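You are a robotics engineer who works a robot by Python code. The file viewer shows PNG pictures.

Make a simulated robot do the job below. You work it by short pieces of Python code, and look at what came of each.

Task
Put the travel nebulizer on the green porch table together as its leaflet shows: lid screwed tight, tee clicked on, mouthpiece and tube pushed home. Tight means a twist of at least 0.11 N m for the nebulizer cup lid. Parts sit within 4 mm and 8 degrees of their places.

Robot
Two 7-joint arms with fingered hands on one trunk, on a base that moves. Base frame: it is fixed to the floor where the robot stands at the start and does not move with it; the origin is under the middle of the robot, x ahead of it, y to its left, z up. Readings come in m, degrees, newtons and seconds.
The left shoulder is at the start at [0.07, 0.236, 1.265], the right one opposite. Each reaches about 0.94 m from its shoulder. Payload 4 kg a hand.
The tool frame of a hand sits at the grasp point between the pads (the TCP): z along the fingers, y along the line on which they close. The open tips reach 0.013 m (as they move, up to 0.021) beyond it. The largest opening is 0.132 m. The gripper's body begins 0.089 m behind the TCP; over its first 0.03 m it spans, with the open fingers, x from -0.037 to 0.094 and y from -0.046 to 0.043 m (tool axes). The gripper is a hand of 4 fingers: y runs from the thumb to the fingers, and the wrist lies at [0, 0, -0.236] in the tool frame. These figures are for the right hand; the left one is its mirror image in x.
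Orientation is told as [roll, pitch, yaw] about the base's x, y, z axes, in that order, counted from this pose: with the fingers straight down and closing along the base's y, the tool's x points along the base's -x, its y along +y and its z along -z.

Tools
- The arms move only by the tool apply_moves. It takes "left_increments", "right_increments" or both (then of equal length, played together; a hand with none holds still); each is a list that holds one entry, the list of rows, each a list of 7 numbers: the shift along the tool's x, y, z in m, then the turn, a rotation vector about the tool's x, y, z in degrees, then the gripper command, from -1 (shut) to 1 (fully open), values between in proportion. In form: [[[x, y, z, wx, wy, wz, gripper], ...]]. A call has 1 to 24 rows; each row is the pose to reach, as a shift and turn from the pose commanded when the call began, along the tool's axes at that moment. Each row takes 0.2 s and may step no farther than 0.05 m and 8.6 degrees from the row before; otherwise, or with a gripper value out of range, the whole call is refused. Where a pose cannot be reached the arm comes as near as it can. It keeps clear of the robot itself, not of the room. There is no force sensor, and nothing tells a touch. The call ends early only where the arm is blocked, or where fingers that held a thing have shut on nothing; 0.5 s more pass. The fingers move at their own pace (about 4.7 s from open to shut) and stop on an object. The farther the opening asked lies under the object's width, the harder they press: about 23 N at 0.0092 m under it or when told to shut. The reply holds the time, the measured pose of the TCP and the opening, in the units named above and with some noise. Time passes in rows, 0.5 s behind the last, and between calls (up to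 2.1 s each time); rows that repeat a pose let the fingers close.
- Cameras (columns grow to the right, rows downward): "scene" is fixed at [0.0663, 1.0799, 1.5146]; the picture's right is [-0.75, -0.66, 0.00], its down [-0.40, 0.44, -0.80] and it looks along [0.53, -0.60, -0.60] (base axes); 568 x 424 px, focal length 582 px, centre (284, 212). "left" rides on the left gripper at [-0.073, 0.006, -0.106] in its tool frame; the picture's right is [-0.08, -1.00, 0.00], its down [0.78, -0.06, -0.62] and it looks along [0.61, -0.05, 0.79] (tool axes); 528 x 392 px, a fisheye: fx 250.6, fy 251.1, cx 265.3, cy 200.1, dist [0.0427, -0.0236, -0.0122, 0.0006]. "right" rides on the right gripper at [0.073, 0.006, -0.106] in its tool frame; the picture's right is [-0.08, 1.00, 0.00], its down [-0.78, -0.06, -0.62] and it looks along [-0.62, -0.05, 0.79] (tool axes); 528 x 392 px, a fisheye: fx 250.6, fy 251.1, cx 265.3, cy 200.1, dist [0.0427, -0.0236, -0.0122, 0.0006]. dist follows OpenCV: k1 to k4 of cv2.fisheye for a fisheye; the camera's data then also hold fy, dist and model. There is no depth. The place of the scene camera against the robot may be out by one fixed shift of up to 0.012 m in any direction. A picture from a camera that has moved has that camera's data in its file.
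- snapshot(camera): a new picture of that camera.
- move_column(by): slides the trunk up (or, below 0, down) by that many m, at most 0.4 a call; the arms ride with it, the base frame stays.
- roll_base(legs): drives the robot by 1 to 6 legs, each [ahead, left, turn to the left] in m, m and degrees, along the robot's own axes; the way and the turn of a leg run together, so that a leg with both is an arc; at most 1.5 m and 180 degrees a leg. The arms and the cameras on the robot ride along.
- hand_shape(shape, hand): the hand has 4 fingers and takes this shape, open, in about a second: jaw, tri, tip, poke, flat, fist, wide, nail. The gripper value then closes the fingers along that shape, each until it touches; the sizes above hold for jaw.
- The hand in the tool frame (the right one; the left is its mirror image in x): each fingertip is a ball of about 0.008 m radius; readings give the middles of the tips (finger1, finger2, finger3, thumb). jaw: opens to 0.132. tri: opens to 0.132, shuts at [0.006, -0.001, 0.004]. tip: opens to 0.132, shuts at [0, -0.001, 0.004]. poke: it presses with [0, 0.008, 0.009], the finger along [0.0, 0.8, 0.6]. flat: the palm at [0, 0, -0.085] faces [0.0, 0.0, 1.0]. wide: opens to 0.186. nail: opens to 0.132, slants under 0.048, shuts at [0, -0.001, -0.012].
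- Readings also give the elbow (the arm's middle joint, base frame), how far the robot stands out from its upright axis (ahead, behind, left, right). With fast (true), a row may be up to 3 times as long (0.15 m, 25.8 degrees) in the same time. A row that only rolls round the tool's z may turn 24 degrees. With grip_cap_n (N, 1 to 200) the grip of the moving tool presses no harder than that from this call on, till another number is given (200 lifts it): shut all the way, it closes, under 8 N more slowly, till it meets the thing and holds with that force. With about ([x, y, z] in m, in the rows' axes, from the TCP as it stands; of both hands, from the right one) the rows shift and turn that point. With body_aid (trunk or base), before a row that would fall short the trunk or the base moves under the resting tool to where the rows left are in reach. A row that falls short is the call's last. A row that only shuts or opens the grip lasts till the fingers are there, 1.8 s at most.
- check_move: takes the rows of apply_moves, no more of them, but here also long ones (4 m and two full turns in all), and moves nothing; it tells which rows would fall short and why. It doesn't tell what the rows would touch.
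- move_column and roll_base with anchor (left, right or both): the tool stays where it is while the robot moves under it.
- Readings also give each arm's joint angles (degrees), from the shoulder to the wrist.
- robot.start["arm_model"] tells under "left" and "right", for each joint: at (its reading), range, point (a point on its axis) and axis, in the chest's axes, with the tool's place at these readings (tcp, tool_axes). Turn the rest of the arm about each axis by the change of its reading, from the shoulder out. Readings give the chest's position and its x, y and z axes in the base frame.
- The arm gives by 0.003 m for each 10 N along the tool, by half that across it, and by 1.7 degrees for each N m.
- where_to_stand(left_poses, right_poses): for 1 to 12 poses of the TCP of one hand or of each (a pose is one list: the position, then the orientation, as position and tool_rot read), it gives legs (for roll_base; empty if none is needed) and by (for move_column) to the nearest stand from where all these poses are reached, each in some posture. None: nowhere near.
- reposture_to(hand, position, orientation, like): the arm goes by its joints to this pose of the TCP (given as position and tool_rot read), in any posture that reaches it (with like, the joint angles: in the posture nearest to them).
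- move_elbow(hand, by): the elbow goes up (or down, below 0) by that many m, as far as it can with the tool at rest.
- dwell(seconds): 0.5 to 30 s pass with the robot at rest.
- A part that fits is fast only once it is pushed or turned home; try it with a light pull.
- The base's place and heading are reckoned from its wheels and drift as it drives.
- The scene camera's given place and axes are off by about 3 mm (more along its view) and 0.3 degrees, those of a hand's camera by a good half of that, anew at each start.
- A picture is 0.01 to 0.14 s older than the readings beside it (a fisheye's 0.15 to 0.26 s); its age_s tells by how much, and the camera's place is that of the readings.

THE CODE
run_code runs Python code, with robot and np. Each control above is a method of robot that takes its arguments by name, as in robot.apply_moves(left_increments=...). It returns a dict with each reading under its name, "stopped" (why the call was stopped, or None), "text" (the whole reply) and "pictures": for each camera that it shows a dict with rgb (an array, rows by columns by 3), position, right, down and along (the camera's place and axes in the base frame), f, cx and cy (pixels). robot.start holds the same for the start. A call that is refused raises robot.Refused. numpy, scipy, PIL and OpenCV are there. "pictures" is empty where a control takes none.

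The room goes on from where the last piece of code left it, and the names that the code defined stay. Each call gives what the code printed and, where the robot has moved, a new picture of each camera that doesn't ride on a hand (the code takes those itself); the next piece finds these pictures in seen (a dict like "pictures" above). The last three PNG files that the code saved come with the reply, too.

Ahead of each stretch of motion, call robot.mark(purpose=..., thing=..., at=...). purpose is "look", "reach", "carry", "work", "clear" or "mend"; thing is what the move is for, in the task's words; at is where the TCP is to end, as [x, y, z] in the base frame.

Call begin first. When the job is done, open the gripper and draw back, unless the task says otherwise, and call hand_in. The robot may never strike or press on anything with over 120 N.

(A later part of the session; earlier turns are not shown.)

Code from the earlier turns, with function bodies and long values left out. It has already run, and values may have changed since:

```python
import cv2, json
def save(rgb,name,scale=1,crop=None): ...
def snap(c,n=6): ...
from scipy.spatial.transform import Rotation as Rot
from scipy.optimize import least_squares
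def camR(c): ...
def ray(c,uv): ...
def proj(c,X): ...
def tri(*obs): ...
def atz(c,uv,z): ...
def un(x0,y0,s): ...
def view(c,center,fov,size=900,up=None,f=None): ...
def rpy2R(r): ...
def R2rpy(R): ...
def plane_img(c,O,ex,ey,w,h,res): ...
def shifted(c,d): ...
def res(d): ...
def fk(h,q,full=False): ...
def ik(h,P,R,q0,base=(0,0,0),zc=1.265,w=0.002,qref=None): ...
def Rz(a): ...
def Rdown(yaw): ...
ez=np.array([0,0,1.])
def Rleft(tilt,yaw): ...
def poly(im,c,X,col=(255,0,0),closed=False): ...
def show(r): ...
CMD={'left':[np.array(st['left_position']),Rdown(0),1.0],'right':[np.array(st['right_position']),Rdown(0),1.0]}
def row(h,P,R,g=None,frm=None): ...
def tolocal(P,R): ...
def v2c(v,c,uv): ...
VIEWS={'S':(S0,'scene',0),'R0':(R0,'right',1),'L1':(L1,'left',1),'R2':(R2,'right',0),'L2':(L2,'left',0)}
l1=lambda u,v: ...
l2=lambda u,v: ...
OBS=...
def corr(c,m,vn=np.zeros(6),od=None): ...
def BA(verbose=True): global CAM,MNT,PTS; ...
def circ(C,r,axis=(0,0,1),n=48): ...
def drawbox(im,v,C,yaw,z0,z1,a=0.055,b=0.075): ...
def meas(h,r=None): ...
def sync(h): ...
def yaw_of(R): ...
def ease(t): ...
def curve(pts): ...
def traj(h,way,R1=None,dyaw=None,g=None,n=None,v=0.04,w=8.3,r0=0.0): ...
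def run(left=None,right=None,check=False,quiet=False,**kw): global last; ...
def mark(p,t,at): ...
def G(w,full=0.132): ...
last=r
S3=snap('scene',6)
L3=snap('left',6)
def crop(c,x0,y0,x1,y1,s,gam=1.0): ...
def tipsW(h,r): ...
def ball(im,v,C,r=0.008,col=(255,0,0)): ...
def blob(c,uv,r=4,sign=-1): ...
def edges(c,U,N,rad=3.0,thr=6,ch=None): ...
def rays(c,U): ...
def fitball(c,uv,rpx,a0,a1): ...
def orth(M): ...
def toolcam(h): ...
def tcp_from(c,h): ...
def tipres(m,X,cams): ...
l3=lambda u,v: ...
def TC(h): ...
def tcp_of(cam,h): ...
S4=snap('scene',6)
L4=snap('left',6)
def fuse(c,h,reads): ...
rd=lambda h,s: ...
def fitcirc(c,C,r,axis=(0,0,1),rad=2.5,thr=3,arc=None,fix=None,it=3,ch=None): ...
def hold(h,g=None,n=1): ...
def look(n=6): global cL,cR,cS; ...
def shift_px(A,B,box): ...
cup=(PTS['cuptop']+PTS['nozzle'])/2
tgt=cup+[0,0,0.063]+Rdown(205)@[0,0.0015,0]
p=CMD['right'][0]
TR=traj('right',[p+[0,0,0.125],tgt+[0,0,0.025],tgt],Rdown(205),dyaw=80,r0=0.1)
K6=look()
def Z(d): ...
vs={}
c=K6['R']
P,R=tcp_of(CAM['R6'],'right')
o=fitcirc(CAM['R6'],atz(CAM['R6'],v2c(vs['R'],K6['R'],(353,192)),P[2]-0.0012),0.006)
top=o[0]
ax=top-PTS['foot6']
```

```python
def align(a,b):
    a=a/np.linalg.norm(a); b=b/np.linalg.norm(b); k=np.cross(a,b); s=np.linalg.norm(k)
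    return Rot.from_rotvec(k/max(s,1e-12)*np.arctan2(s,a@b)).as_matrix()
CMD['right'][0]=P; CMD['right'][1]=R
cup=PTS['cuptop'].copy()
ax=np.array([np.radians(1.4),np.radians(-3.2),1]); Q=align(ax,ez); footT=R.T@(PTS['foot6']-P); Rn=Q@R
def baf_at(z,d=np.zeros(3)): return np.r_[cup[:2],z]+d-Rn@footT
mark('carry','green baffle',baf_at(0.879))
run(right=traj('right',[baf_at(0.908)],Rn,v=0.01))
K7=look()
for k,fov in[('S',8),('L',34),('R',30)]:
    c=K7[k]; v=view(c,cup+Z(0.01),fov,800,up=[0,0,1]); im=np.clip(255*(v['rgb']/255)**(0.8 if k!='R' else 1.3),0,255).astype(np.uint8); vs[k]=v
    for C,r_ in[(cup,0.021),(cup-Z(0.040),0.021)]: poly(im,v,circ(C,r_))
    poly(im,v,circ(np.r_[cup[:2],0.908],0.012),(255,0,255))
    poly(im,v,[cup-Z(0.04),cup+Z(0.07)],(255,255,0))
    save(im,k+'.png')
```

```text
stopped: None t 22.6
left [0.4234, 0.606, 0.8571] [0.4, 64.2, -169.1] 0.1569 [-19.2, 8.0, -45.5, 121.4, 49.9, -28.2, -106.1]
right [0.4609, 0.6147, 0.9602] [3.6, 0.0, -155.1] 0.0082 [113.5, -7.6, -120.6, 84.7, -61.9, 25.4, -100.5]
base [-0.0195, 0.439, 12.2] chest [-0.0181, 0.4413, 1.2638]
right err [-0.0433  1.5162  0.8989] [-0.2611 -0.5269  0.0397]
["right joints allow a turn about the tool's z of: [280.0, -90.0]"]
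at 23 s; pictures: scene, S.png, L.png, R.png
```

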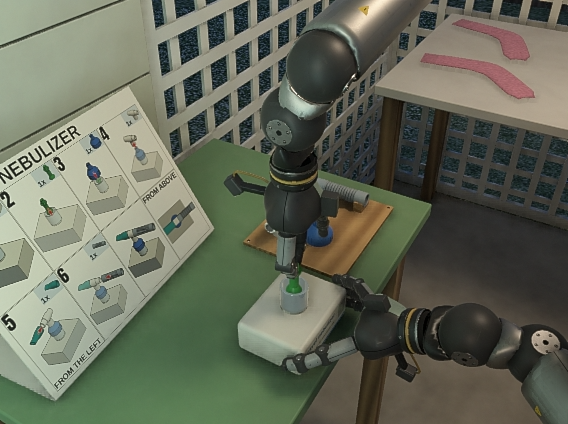

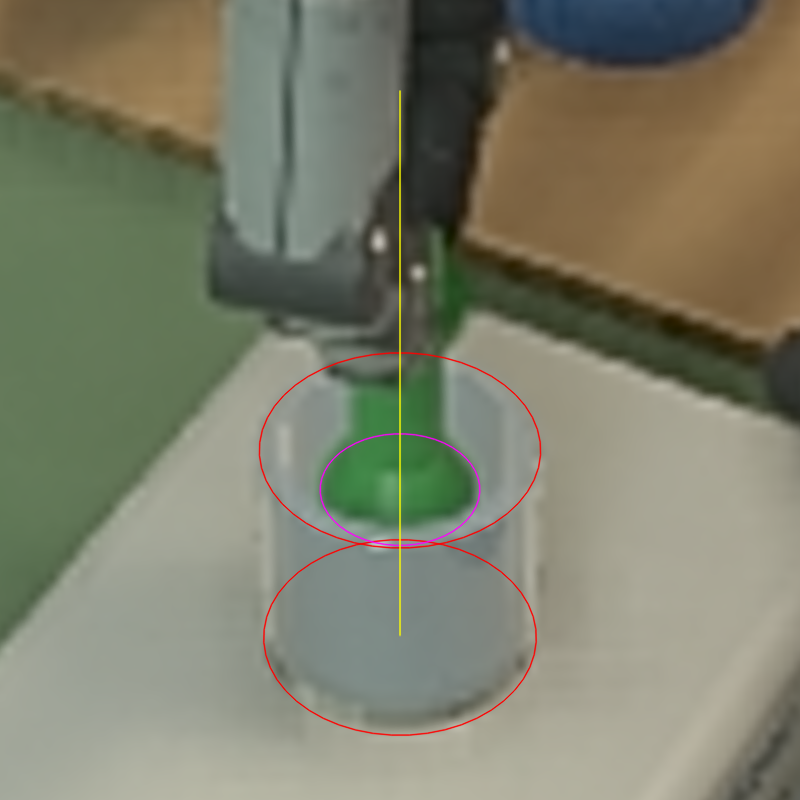

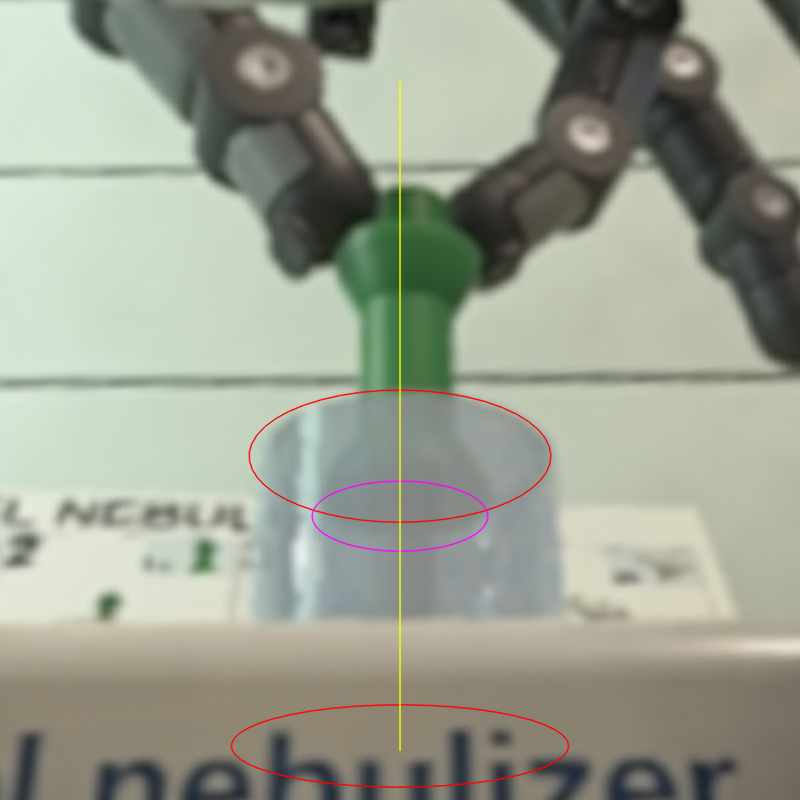

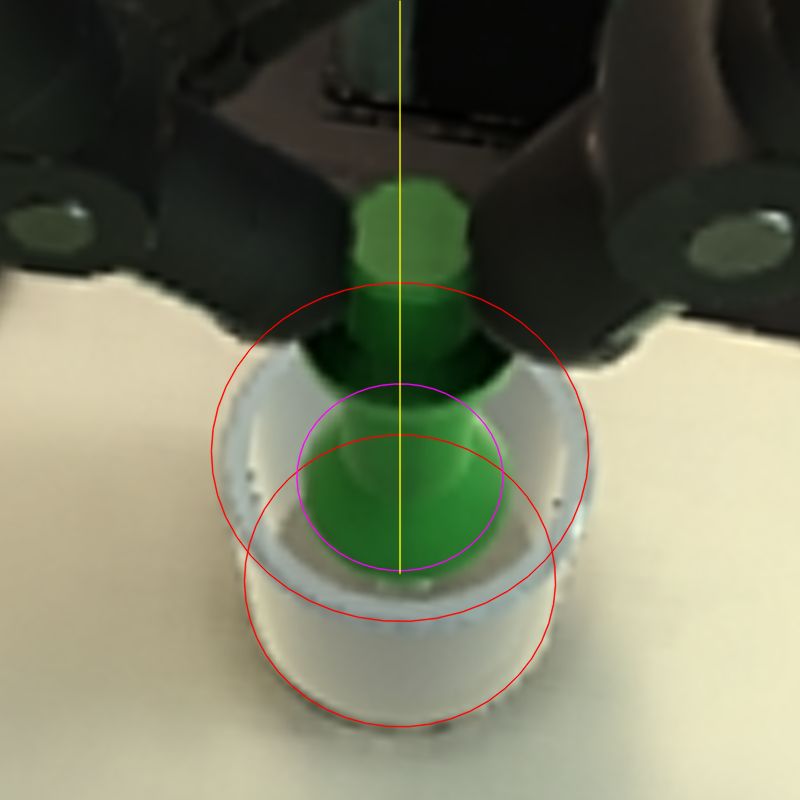

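```python
def three(center,fovs=(8,34,30),draw=None,size=800):
    K=look()
    for k,fov in zip('SLR',fovs):
        v=view(K[k],center,fov,size,up=[0,0,1]); im=np.clip(255*(v['rgb']/255)**(0.8 if k!='R' else 1.1),0,255).astype(np.uint8); vs[k]=v
        if draw: draw(im,v)
        save(im,k+'.png')
    return K
run(right=traj('right',[baf_at(0.879)],v=0.007))
def dr(im,v):
    poly(im,v,circ(cup,0.021)); poly(im,v,circ(np.r_[cup[:2],0.929],0.006),(255,0,255))
K8=three(cup,draw=dr); print(last['right_fingertips'])
print('knob in hand',shift_px(K7['R'],K8['R'],(245,150,285,197)))
```

```text
stopped: None t 24.2
left [0.4234, 0.6057, 0.8572] [0.7, 64.2, -169.0] 0.1577 [-19.1, 8.2, -45.5, 121.4, 49.7, -28.3, -105.8]
right [0.4622, 0.6135, 0.9328] [3.6, 0.1, -155.1] 0.0082 [110.6, -8.3, -122.1, 83.9, -60.5, 23.0, -100.3]
base [-0.0195, 0.439, 12.2] chest [-0.0187, 0.4409, 1.264]
right err [1.2567 0.3162 2.4989] [-0.219  -0.6176  0.0393]
["right joints allow a turn about the tool's z of: [280.0, -90.0]"]
[[0.0232, 0.0784, 0.0031], [0.0001, 0.0123, 0.0052], [-0.0226, 0.078, 0.0035], [0.0004, -0.0131, 0.0025]]
knob in hand (array([ 0.1 , -0.99]), 0.718)
at 24 s; pictures: scene, S.png, L.png, R.png
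```

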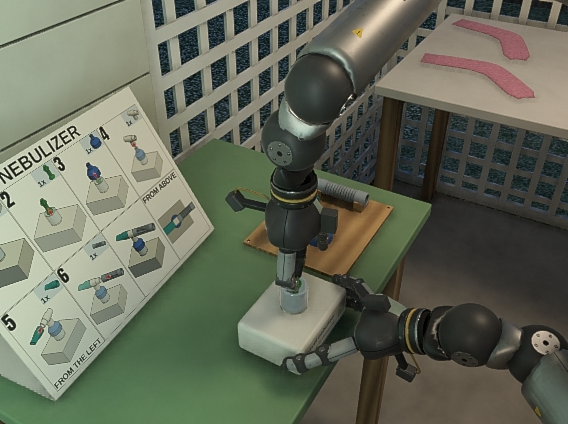

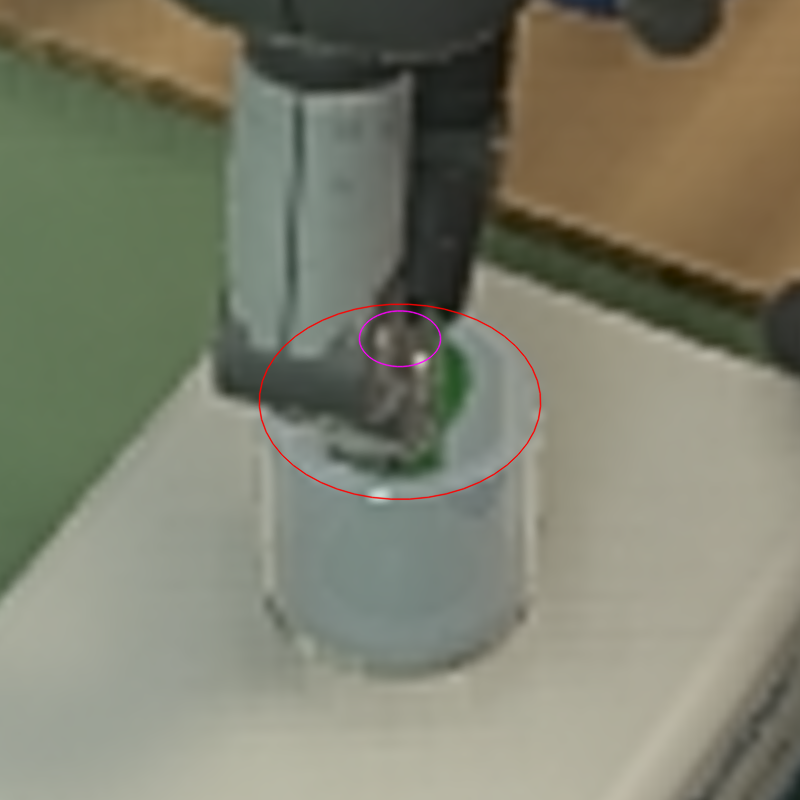

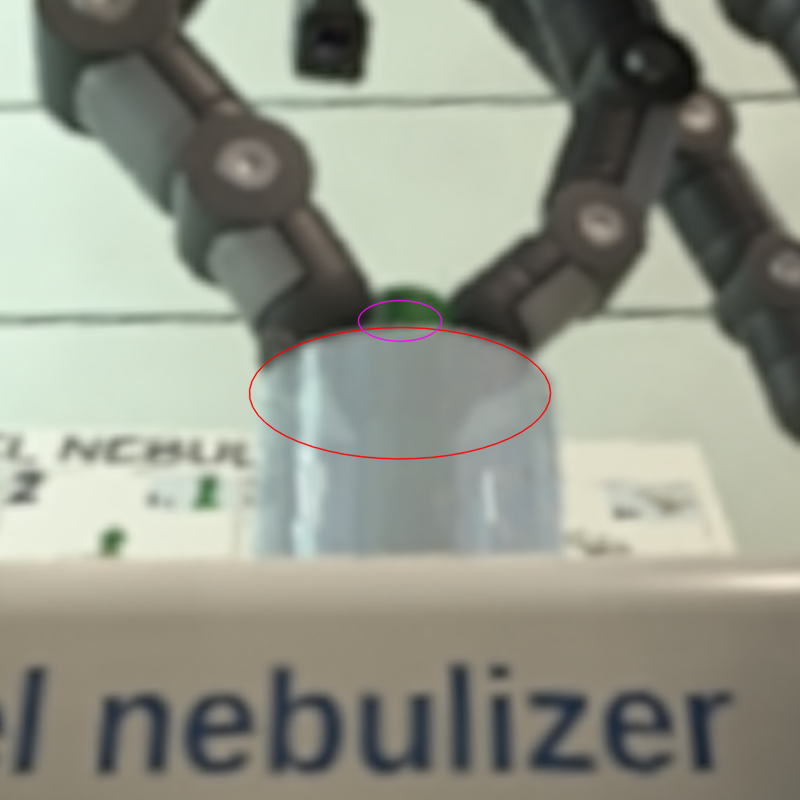

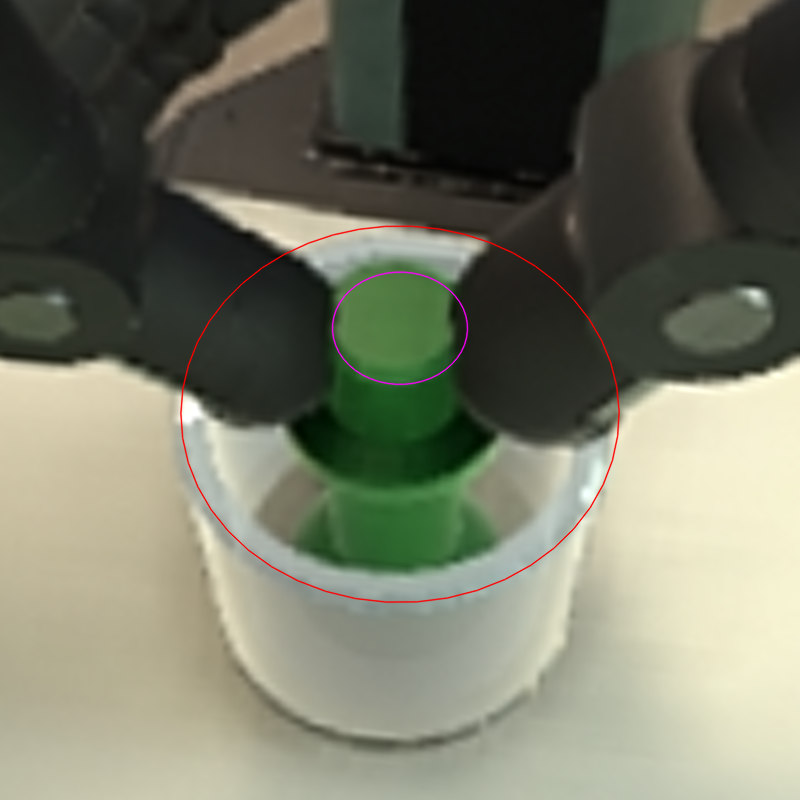

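```python
p=CMD['right'][0]
mark('clear','green baffle',p+Z(0.05))
run(right=hold('right',G(0.024)),quiet=True)
lid=PTS['lidtop'].copy()
tgt=lid+Z(0.025)
sync('right')
TR=traj('right',[p+Z(0.06),tgt+Z(0.06),tgt],Rdown(225),g=G(0.08),r0=0.15)
print(len(TR)); run(right=TR,check=True)
mark('reach','nebulizer cup lid',tgt)
run(right=TR)
r=robot.hand_shape(shape='jaw',hand='right'); prev=last; last=r; CMD['right'][2]=1.0; show(r)
K9=look()
save(cL['rgb'][::-1,::-1],'a.png',2); save(cR['rgb'],'b.png',2); save(cS['rgb'],'c.png',5,(200,160,400,370))
```

```text
11
every row is in reach
right fingertips at the last pose, as now bent (base frame): [[0.658, 0.363, 0.915], [0.584, 0.404, 0.898], [0.623, 0.333, 0.912], [0.551, 0.436, 0.899]]
stopped: None t 28.6
left [0.4222, 0.6046, 0.8564] [0.8, 64.3, -169.0] 0.1588 [-19.2, 8.5, -45.5, 121.4, 49.3, -28.2, -105.3]
right [0.5687, 0.4171, 0.9039] [-0.1, -0.1, -134.7] 0.08 [109.4, 20.0, -131.0, 90.9, -55.6, 17.7, -143.1]
base [-0.0195, 0.439, 12.2] chest [-0.0171, 0.4409, 1.2656]
right err [ 0.036  -1.6012 -1.6336] [-0.0004  0.1414  0.2999]
["right joints allow a turn about the tool's z of: [320.0, -30.0]"]
stopped: None t 29.5
left [0.422, 0.6049, 0.8565] [0.8, 64.3, -169.0] 0.1571 [-19.2, 8.4, -45.5, 121.4, 49.4, -28.2, -105.4]
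right [0.5685, 0.4163, 0.9027] [-0.1, 0.0, -134.7] 0.131 [109.4, 20.0, -131.0, 90.7, -55.6, 17.7, -143.1]
base [-0.0195, 0.439, 12.2] chest [-0.0173, 0.4409, 1.2656]
at 30 s; pictures: scene, a.png, b.png, c.png
```

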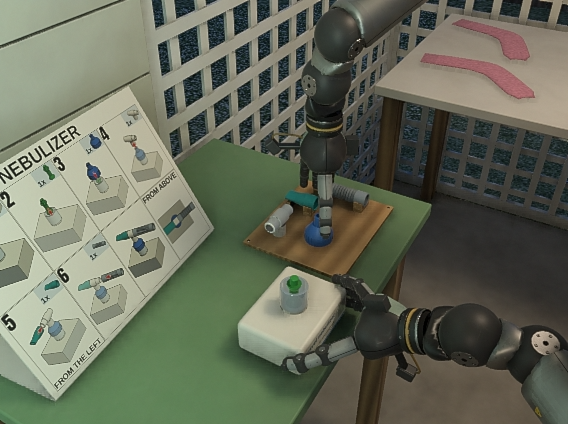

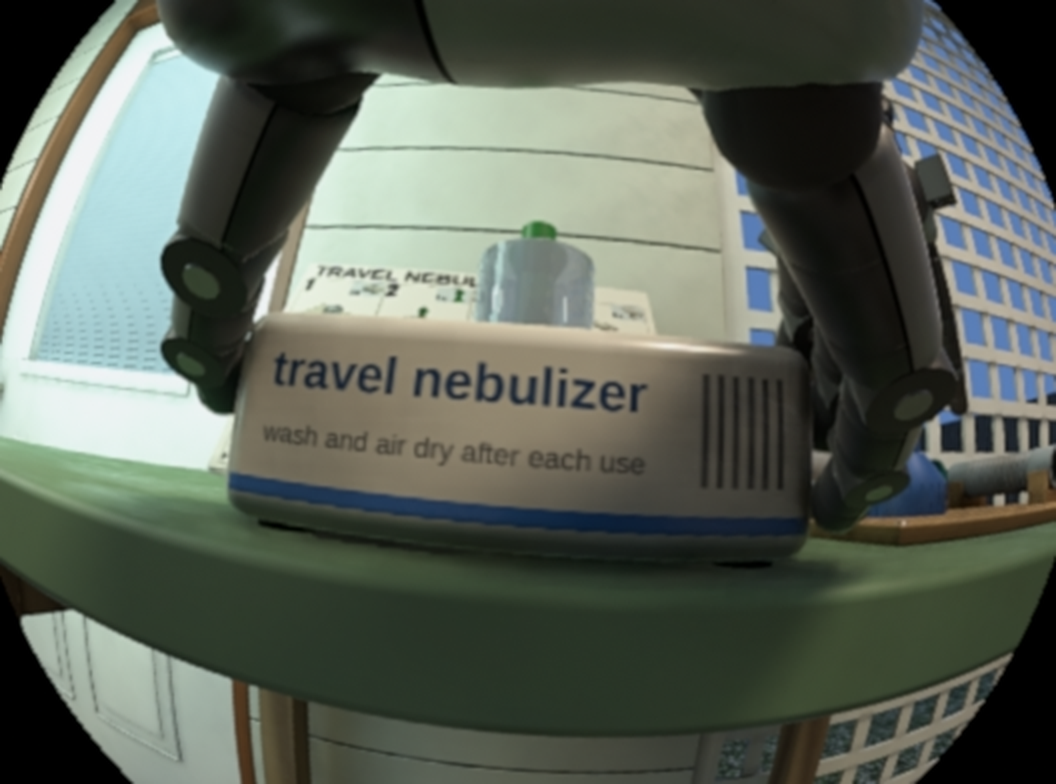

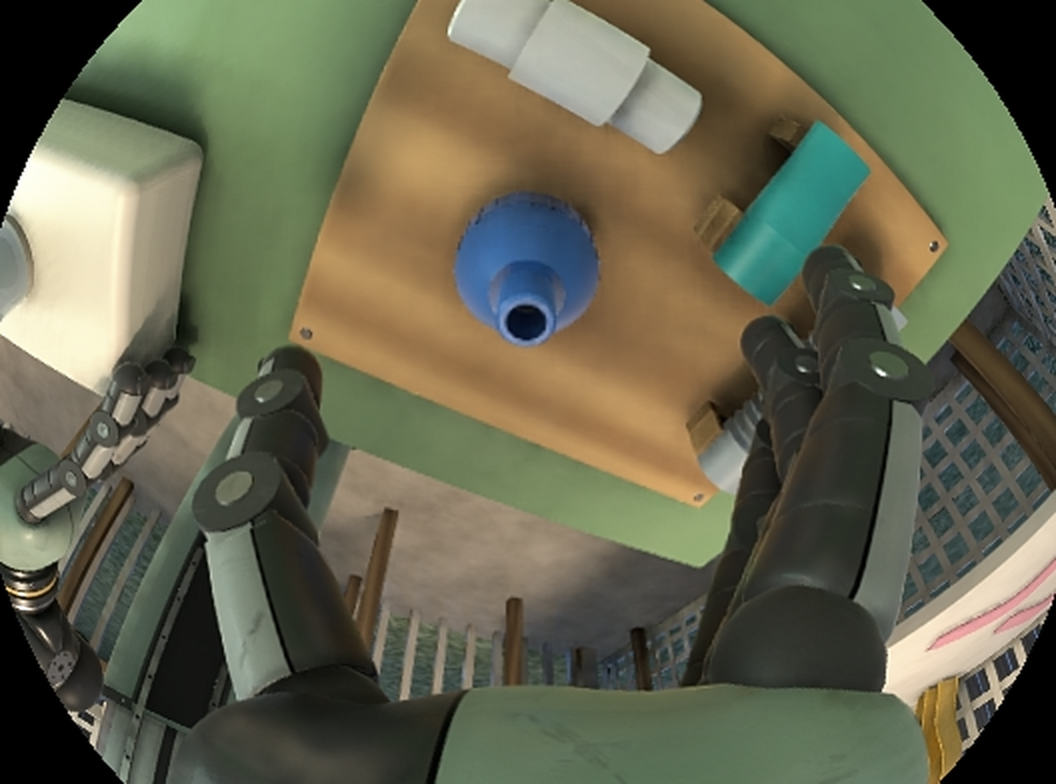

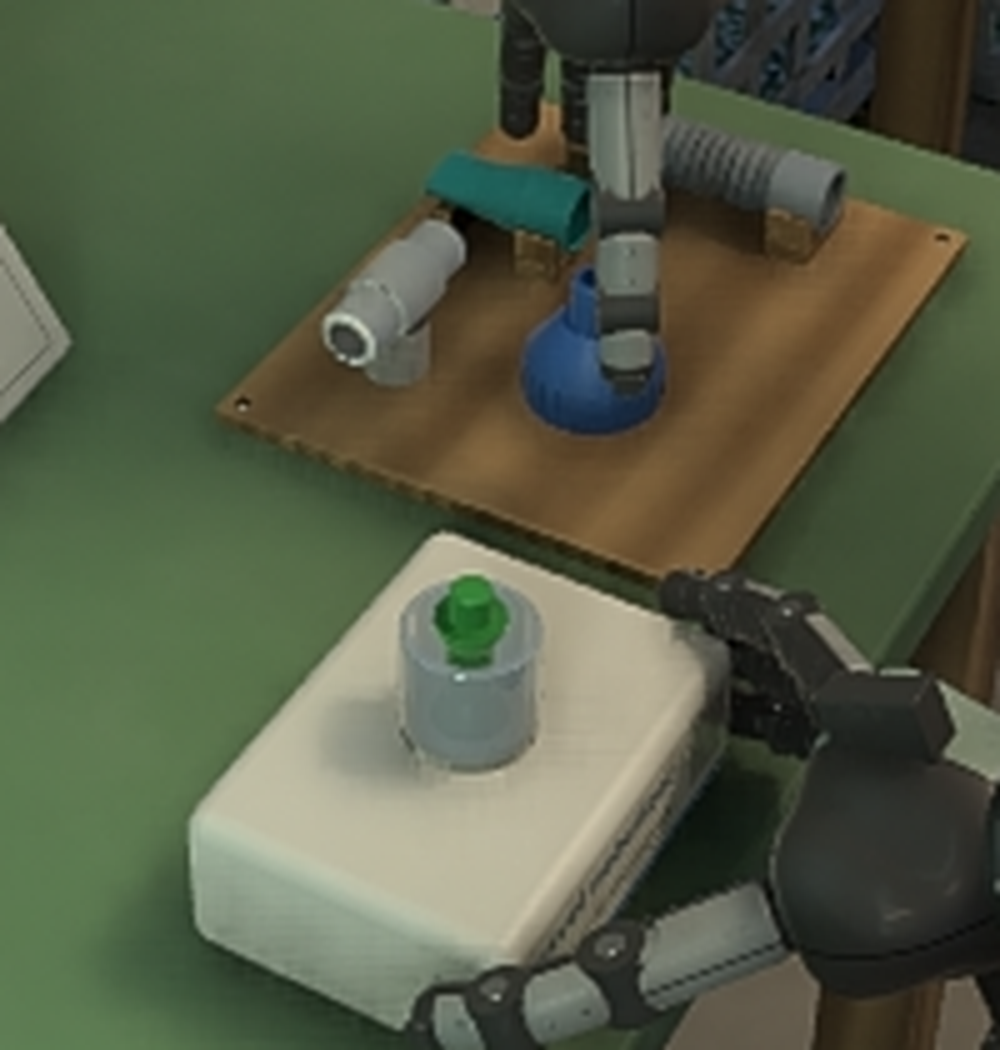

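```python
K9=look()
VIEWS['R9']=(K9['Rraw'],'right',0); c=K9['R']
OBS['sNL']['R9']=blob(c,(153,166.5),5,-1); OBS['sNR']['R9']=blob(c,(349.5,248.7),4,-1); OBS['sFR']['R9']=blob(c,(467,123),4,-1)
o=fitcirc(c,atz(c,(262.8,161.5),0.8806),0.006); print(o); OBS['lidtop']['R9']=tuple(proj(c,o[0]))
OBS['sNR'].pop('R6',None)
BA()
P9,R9=tcp_of(CAM['R9'],'right'); print(P9,R2rpy(R9))
NA=np.linspace(0,2*np.pi,120,endpoint=False); NN=np.stack([np.cos(NA),np.sin(NA)],1)
def pin(c,center):
    a=center-c['position']; d=np.linalg.norm(a); a=a/d; rt=np.cross(c['down'],a); rt/=np.linalg.norm(rt)
    return dict(position=c['position'],right=rt,down=np.cross(a,rt),along=a,f=d*1000,cx=0,cy=0)
def hulls(v,segs):
    out=[]
    for s_ in segs:
        U=proj(v,s_); H=U[cv2.convexHull(U.astype(np.float32),returnPoints=False)[:,0]]
        T=np.roll(H,-1,0)-H; l=np.linalg.norm(T,axis=1); k=l>1e-4; H,T,l=H[k],T[k],l[k]; N=np.stack([T[:,1],-T[:,0]],1)/l[:,None]
        N*=np.sign(((H-H.mean(0))*N).sum(1))[:,None]; out.append((H,T,l,N,(H*N).sum(1)))
    return out
def sdist(HS,E): return np.min([(E@N.T-h).max(1) for H,T,l,N,h in HS],0)
def sil(c,segs,step=1.0):
    ctr=np.mean([s_.mean(0) for s_ in segs],0); v=pin(c,ctr); HS=hulls(v,segs); U=[];Nn=[]
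    for H,T,l,N,h in HS:
        cs=np.r_[0,np.cumsum(l)]; t=np.arange(0,cs[-1],step); i=np.searchsorted(cs,t,'right')-1
        U.append(H[i]+T[i]*((t-cs[i])/l[i])[:,None]); Nn.append(N[i])
    U=np.concatenate(U); Nn=np.concatenate(Nn); k=sdist(HS,U)>-0.02; U,Nn=U[k],Nn[k]
    W=lambda U:v['position']+(v['along']*v['f']+U[:,:1]*v['right']+U[:,1:]*v['down'])/1000
    return v,W(U),W(U+0.1*Nn)
def fitsolid(model,x0,sig,cams,inside=None,rads=(3,2,1.3),thr=5,verbose=True,ch=None,outside=None):
    x0=np.array(x0,float); x=x0.copy(); sig=np.array(sig,float)
    for rad in rads:
        data=[]
        for c in cams:
            v,W,W2=sil(c,model(x)); U=proj(c,W); N=proj(c,W2)-U; N/=np.linalg.norm(N,axis=1)[:,None]
            H_,W_=c['rgb'].shape[:2]; k=(U[:,0]>4)&(U[:,1]>4)&(U[:,0]<W_-4)&(U[:,1]<H_-4); U,N=U[k],N[k]
            if not len(U): continue
            E,ok=edges(c,U,N,rad,thr,ch)
            px=lambda p:c['rgb'][np.clip(p[:,1].astype(int),0,H_-1),np.clip(p[:,0].astype(int),0,W_-1)]
            if inside: ok&=inside(px(E-1.8*N))
            if outside: ok&=outside(px(E+1.8*N))
            if ok.sum()<3: continue
            data.append((v,proj(v,c['position']+rays(c,E[ok])),v['f']/c['f']))
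        def f(x):
            segs=model(x)
            return np.concatenate([sdist(hulls(v,segs),E)/mm/0.4/np.sqrt(max(mm,1)) for v,E,mm in data]+[(x-x0)/sig*3])
        o=least_squares(f,x,x_scale=np.minimum(sig,1),loss='soft_l1',diff_step=None); x=o.x
    if verbose: print('fit',[(len(E),round(float(np.mean(sdist(hulls(v,model(x)),E))),2),round(float(np.std(sdist(hulls(v,model(x)),E))),2)) for v,E,mm in data])
    return x
def rev(O,a,prof):
    a=np.asarray(a,float); a=a/np.linalg.norm(a); rg=[circ(O+s_*a,r_,a,40)[:-1] for s_,r_ in prof]
    return [np.concatenate(p) for p in zip(rg,rg[1:])]
def sheet(cams,segs,name,width=0.09,size=420,gam=0.8,cols=3):
    ims=[]; ctr=np.mean([np.concatenate(segs).min(0),np.concatenate(segs).max(0)],0)
    for c in cams:
        d=np.linalg.norm(ctr-c['position']); v=view(c,ctr,np.degrees(2*np.arctan(width/2/d)),size,up=[0,0,1]); im=np.clip(255*(v['rgb']/255)**gam,0,255).astype(np.uint8)
        for u in proj(v,sil(c,segs,1.5)[1]): cv2.circle(im,tuple(np.round((u-.5)*16).astype(int).tolist()),12,(255,0,0),-1,cv2.LINE_AA,4)
        ims.append(im)
    while len(ims)%cols: ims.append(0*ims[0])
    save(np.vstack([np.hstack(ims[i:i+cols]) for i in range(0,len(ims),cols)]),name)
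isblue=lambda p:(p[:,2]>p[:,0]*1.25+8)
def lidprof(q): return [(0,q[0]),(q[1],q[0]),(q[2],q[3]),(q[2]+1e-5,q[4]),(q[5],q[4])]
cams=[CAM[k] for k in('S','L1','L2','R6','R9','R4')]
x=fitsolid(lambda x:rev(x[:3],ez,lidprof(x[3:])),[lid[0],lid[1],0.828,0.0245,0.015,0.036,0.011,0.0085,0.0525],[.003]*9,cams[:5],isblue,ch=[0.7,0,-0.7]); print(x)
LID0=x[:3].copy(); LQ=x[3:].copy(); sheet(cams,rev(LID0,ez,lidprof(LQ)),'a.png')
```

```text
(array([0.5699, 0.4178, 0.8806]), np.float64(0.005942225983373761), np.float64(0.07858293911623206), np.int64(60))
scene [-0.0007  0.0069  0.0006 -0.0025  0.0013 -0.0016] sd [0.0023 0.0026 0.0033 0.0027 0.0027 0.003 ]
right [ 0.0003 -0.0004 -0.0008 -0.0023 -0.0009  0.0025] sd [0.0003 0.0003 0.0005 0.0014 0.0014 0.0015]
left [-0.0004 -0.0004  0.0009  0.0006 -0.0051 -0.0009] sd [0.0005 0.0004 0.0006 0.0022 0.0021 0.0014]
odo [0.0023 0.0035 0.0026]
sNL [0.4803 0.4714 0.8287] {'S': 0.09, 'R0': 0.1, 'R2': 0.21, 'L2': 0.64, 'R3': 0.27, 'L3': 0.49, 'R4': 0.49, 'R6': 0.08, 'R9': 0.1}
sNR [0.5257 0.2521 0.8287] {'S': 0.27, 'R0': 0.12, 'R2': 0.16, 'L1': 0.3, 'L2': 0.22, 'R3': 0.34, 'R4': 0.16, 'R9': 0.11}
sFR [0.7059 0.2891 0.8287] {'S': 0.14, 'R0': 0.14, 'R2': 0.42, 'L1': 0.18, 'R9': 0.05}
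sFL [0.6598 0.5091 0.8287] {'S': 0.21, 'R2': 0.32, 'R3': 0.14}
lidtop [0.5692 0.4183 0.8808] {'S': 0.07, 'R0': 0.68, 'R2': 0.21, 'L1': 0.11, 'R3': 0.29, 'R4': 0.13, 'R6': 0.2, 'R9': 0.07}
baftop [0.5705 0.3493 0.8794] {'S': 0.53, 'R2': 0.19, 'L1': 0.29, 'L2': 0.14, 'R3': 0.35, 'L3': 0.83, 'R4': 0.32}
cuptop [0.4613 0.6127 0.9166] {'S': 0.12, 'R0': 0.08, 'R2': 0.44, 'R6': 0.2, 'L6': 0.15}
nozzle [0.461  0.6127 0.9048] {'S': 0.01, 'R2': 0.02}
tubeN [0.5563 0.2868 0.851 ] {'S': 0.13, 'R0': 0.11, 'R2': 0.1, 'L1': 0.35, 'L2': 0.22}
mouthN [0.6212 0.3611 0.8514] {'S': 0.14, 'R2': 0.28, 'L2': 0.24}
teeL [0.6267 0.4885 0.8634] {'S': 0.22, 'R2': 0.22, 'L2': 0.1, 'R6': 0.15}
teeR [0.6408 0.4238 0.8615] {'R3': 0.08, 'R4': 0.07}
foot6 [0.4615 0.6127 0.9296] {'S': 0.06, 'R6': 0.07, 'L6': 0.09}
collar6 [0.463  0.6107 0.9704] {'R6': 0.15, 'L6': 0.23}
[0.5686 0.4167 0.903 ] [  -0.1338    0.0305 -134.8116]
fit [(214, -0.09, 0.32), (170, -0.19, 0.47), (130, 0.05, 0.66), (214, 0.05, 0.18), (150, -0.0, 0.16)]
[0.5692 0.4184 0.8291 0.0255 0.0171 0.0337 0.0124 0.0087 0.0513]
at 30 s; pictures: a.png
```

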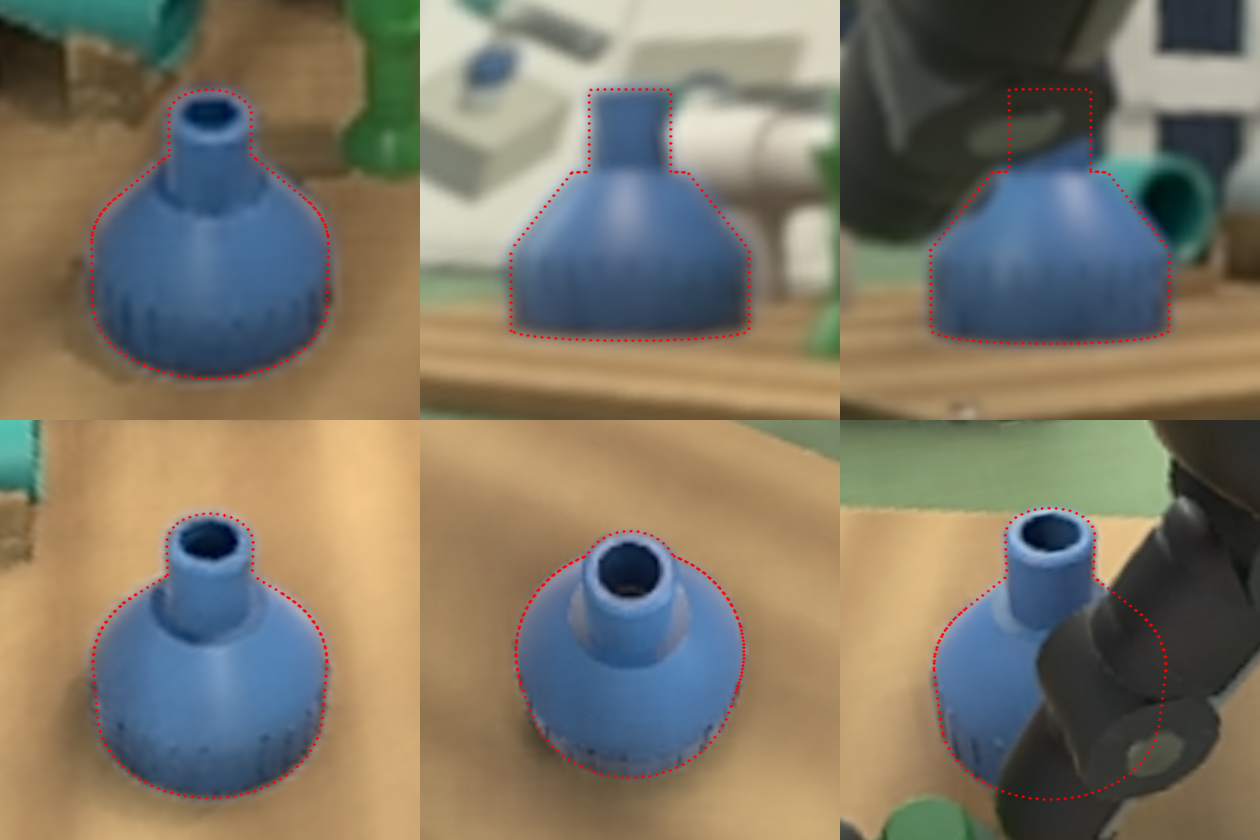

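```python
def dirv(yaw,pitch=0): return np.array([np.cos(np.radians(yaw))*np.cos(np.radians(pitch)),np.sin(np.radians(yaw))*np.cos(np.radians(pitch)),np.sin(np.radians(pitch))])
def teesegs(O,Q,q):
    # Q columns: along the run, across, up ; q: half length, half body, r spigot, r body, stem length, r stem
    a=Q[:,0]
    return rev(O,a,[(-q[0],q[2]),(q[0],q[2])])+rev(O,a,[(-q[1],q[3]),(q[1],q[3])])+rev(O,-Q[:,2],[(0,q[5]),(q[4],q[5])])
def mouthsegs(O,Q,q):
    # O socket end centre, Q[:,0] towards the tip; q: r, round length, length, tip half width, tip half height
    t=np.linspace(0,2*np.pi,40,endpoint=False); el=lambda s_,w,h:O+s_*Q[:,0]+w*np.cos(t)[:,None]*Q[:,1]+h*np.sin(t)[:,None]*Q[:,2]
    rg=[el(0,q[0],q[0]),el(q[1],q[0],q[0]),el(q[2]-0.012,q[3],q[4]+0.0007),el(q[2],q[3],q[4])]
    return [np.concatenate(p) for p in zip(rg,rg[1:])]
def tubesegs(O,Q,q):
    a=Q[:,0]; return rev(O,a,[(0,q[0]),(q[1],q[0])])+rev(O,a,[(q[1],q[0]-.001),(q[2]-q[1],q[0]-.001)])+rev(O,a,[(q[2]-q[1],q[3]),(q[2],q[3])])
iswhite=lambda p:(p.min(1)>95)&(p[:,2]>0.8*p[:,0])
isteal=lambda p:(p[:,1]>1.5*p[:,0])&(p[:,2]>1.35*p[:,0])
isgrey=lambda p:(p[:,2]>0.93*p[:,0])&(p.min(1)>50)
notdark=lambda p:p.max(1)>70
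cams=[CAM[k] for k in('S','R2','R3','R6','R9','L2')]
x=fitsolid(lambda x:teesegs(x[:3],Rz(x[3]),x[4:]),[.6338,.456,.8625,102,.034,.016,.011,.0135,.034,.012],[.003]*3+[5]+[.003]*6,cams,iswhite,ch=[0.4,0,-0.9],outside=notdark); print(x)
TEE0=x[:4].copy(); TQ=x[4:].copy(); sheet(cams,teesegs(x[:3],Rz(x[3]),TQ),'a.png',0.095)
cams=[CAM[k] for k in('S','R2','R3','R4','R9','R6')]
x=fitsolid(lambda x:mouthsegs(x[:3],Rz(x[3]),x[4:]),[.6212,.3611,.8514,11.7,.014,.025,.06,.014,.006],[.003]*3+[5]+[.003]*5,cams[:5],isteal,ch=[0.8,-0.4,-0.4]); print(x)
MOU0=x[:4].copy(); MQ=x[4:].copy(); sheet(cams,mouthsegs(x[:3],Rz(x[3]),MQ),'b.png',0.095)
cams=[CAM[k] for k in('S','R0','R2','R3','R4','L2')]
x=fitsolid(lambda x:tubesegs(x[:3],Rz(x[3]),x[4:]),[.5563,.2868,.851,11.7,.014,.022,.11,.014],[.003]*3+[5]+[.003]*4,cams[:5],isgrey,ch=[0.7,0,-0.7]); print(x)
TUB0=x[:4].copy(); UQ=x[4:].copy(); sheet(cams,tubesegs(x[:3],Rz(x[3]),UQ),'c.png',0.14)
```

```text
fit [(84, -0.37, 0.49), (172, -0.12, 0.78), (64, -0.05, 0.3), (133, 0.0, 0.33), (133, 0.03, 0.16), (56, -0.15, 0.72)]
[  0.6335   0.4555   0.8635 101.7851   0.0333   0.0139   0.011    0.0135   0.0342   0.0122]
fit [(155, -0.45, 0.6), (116, -0.45, 0.63), (171, 0.06, 0.18), (164, 0.05, 0.22), (173, -0.09, 0.18)]
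[ 0.6217  0.3612  0.8512 11.8715  0.014   0.0133  0.0616  0.0143  0.0061]
fit [(27, -0.3, 1.18), (149, 0.12, 0.62), (112, -0.76, 1.43), (214, 0.09, 0.37), (203, -0.04, 0.31)]
[ 0.5566  0.2868  0.8515 11.807   0.0143  0.0215  0.1096  0.0144]
at 30 s; pictures: a.png, b.png, c.png
```

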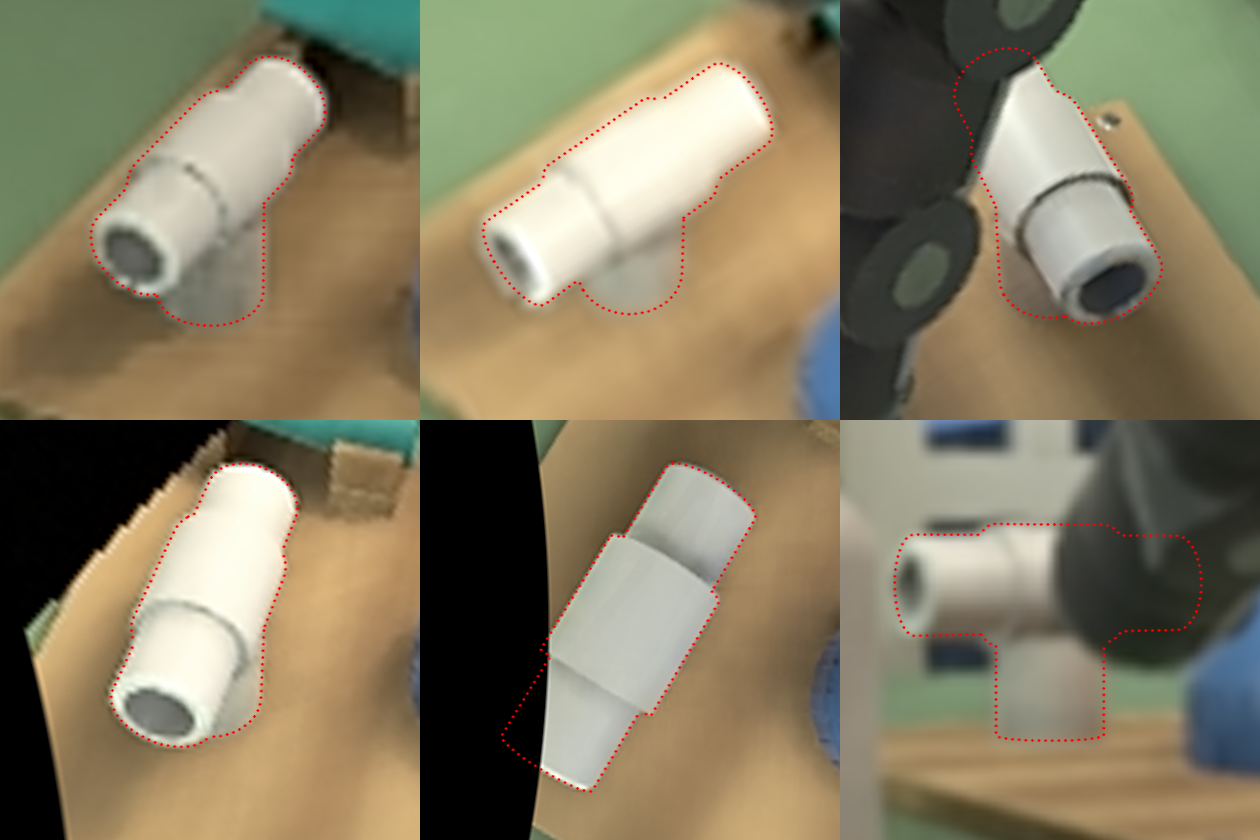

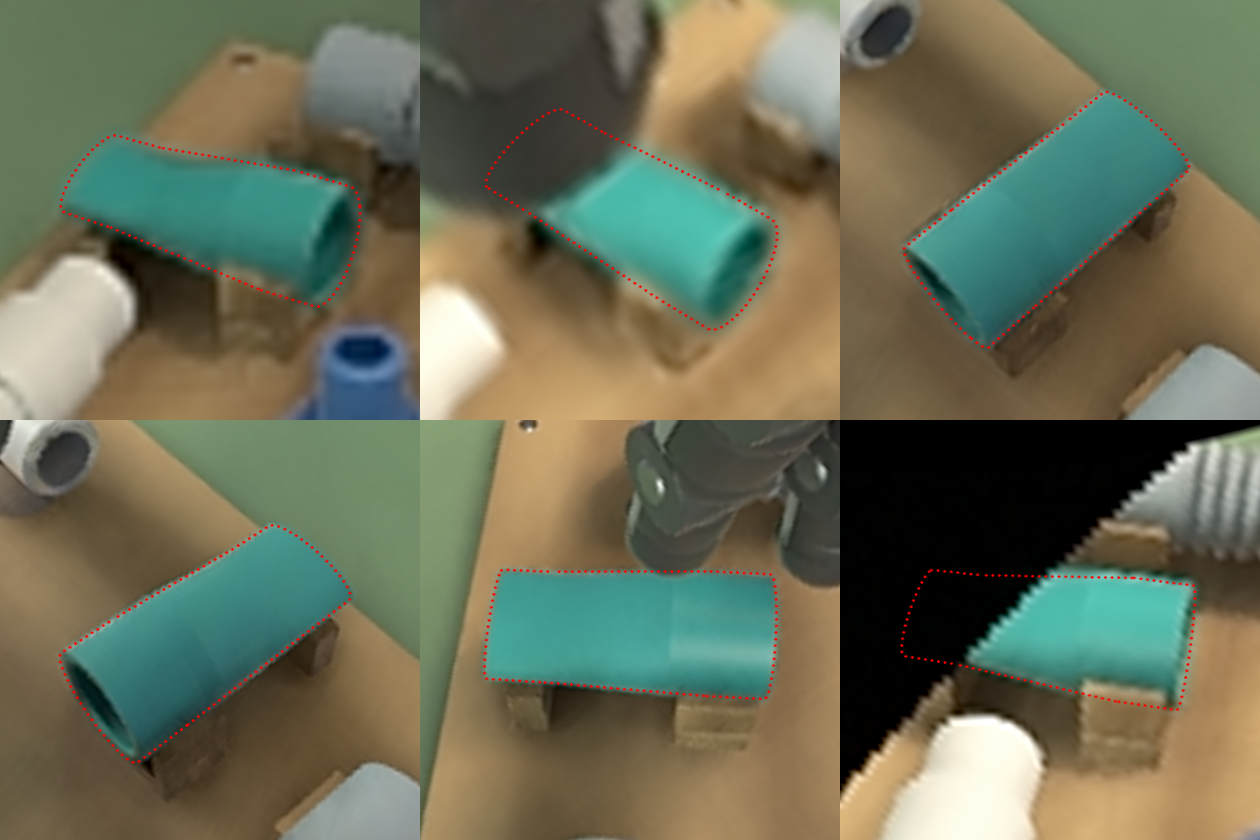

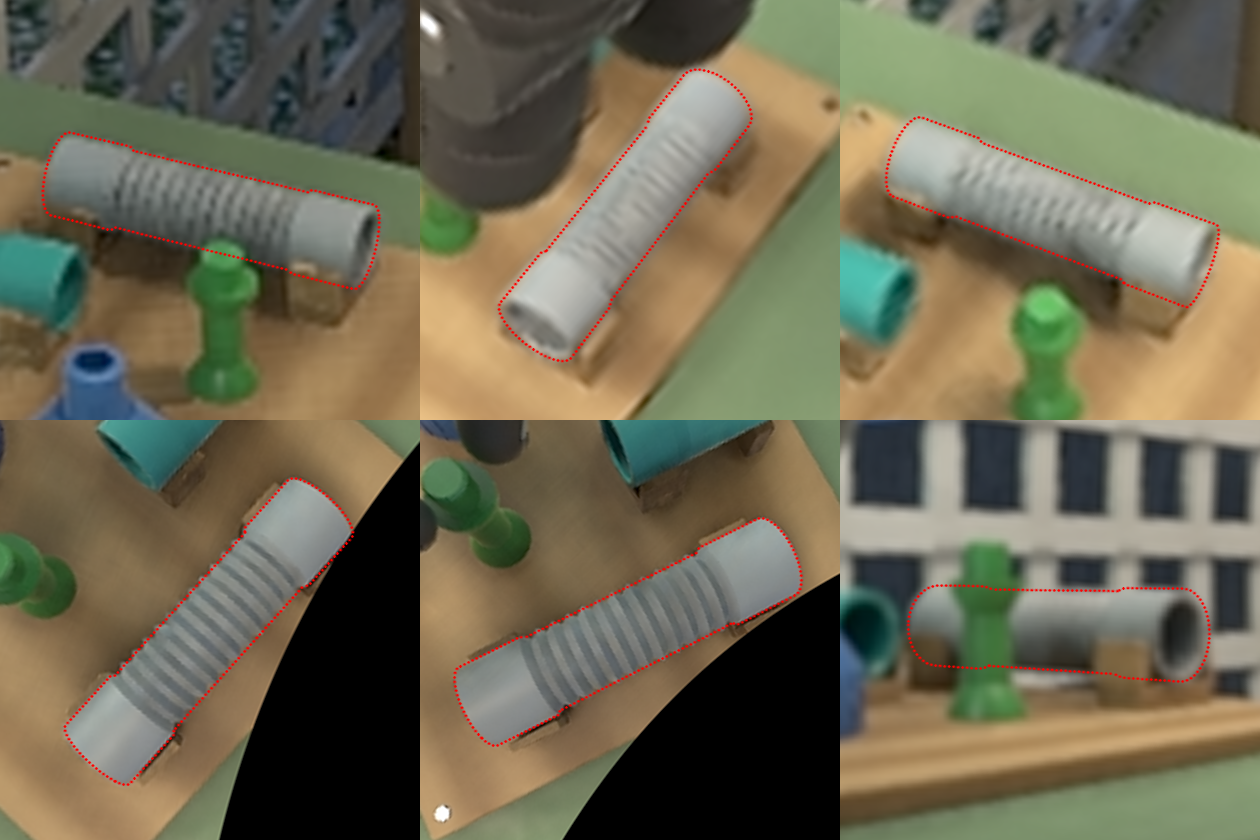

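```python
CMD['right'][0]=P9; CMD['right'][1]=R9
tgt=np.r_[LID0[:2],0.8445]; Rg=Rdown(184)
mid=np.r_[LID0[:2],0.885]
T1=traj('right',[mid],Rg,g=G(0.066),n=6); keep=list(CMD['right']); CMD['right']=list(T1[-1]); T2=traj('right',[tgt],n=4); CMD['right']=keep
mark('reach','nebulizer cup lid',tgt)
run(right=T1+T2)
K10=look(); print(last['right_fingertips'])
def inhand(K): return dict(TC('right'),rgb=K['R']['rgb'])
def lidT(x): return rev(x[:3],[np.radians(x[3]),np.radians(x[4]),-1],lidprof(LQ))
x=fitsolid(lidT,[0,0,0.0155,0,0],[.003]*3+[.5,.5],[inhand(K10)],isblue,ch=[0.7,0,-0.7],rads=(5,3,1.5)); print(x)
save(cR['rgb'],'b.png',2); save(cS['rgb'],'c.png',6,(230,140,410,290))
```

```text
stopped: None t 32.8
left [0.4222, 0.6048, 0.8564] [0.8, 64.3, -169.0] 0.16 [-19.2, 8.4, -45.4, 121.4, 49.4, -28.3, -105.4]
right [0.5699, 0.4201, 0.8443] [-0.1, -0.1, -176.1] 0.066 [97.0, 21.6, -122.4, 84.5, -60.8, 9.3, -107.9]
base [-0.0195, 0.439, 12.2] chest [-0.0171, 0.441, 1.2656]
right err [ 0.7352  1.7077 -0.2   ] [ 0.0929  0.1067 -0.1001]
["right joints allow a turn about the tool's z of: [290.0, -70.0]"]
[[0.0234, 0.0418, 0.0047], [-0.0004, 0.041, 0.0043], [-0.0228, 0.0407, 0.0051], [-0.0001, -0.0428, 0.0031]]
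fit [(106, 0.01, 0.14)]
[-0.0003  0.0011  0.015   0.7296 -0.0725]
at 33 s; pictures: scene, b.png, c.png
```

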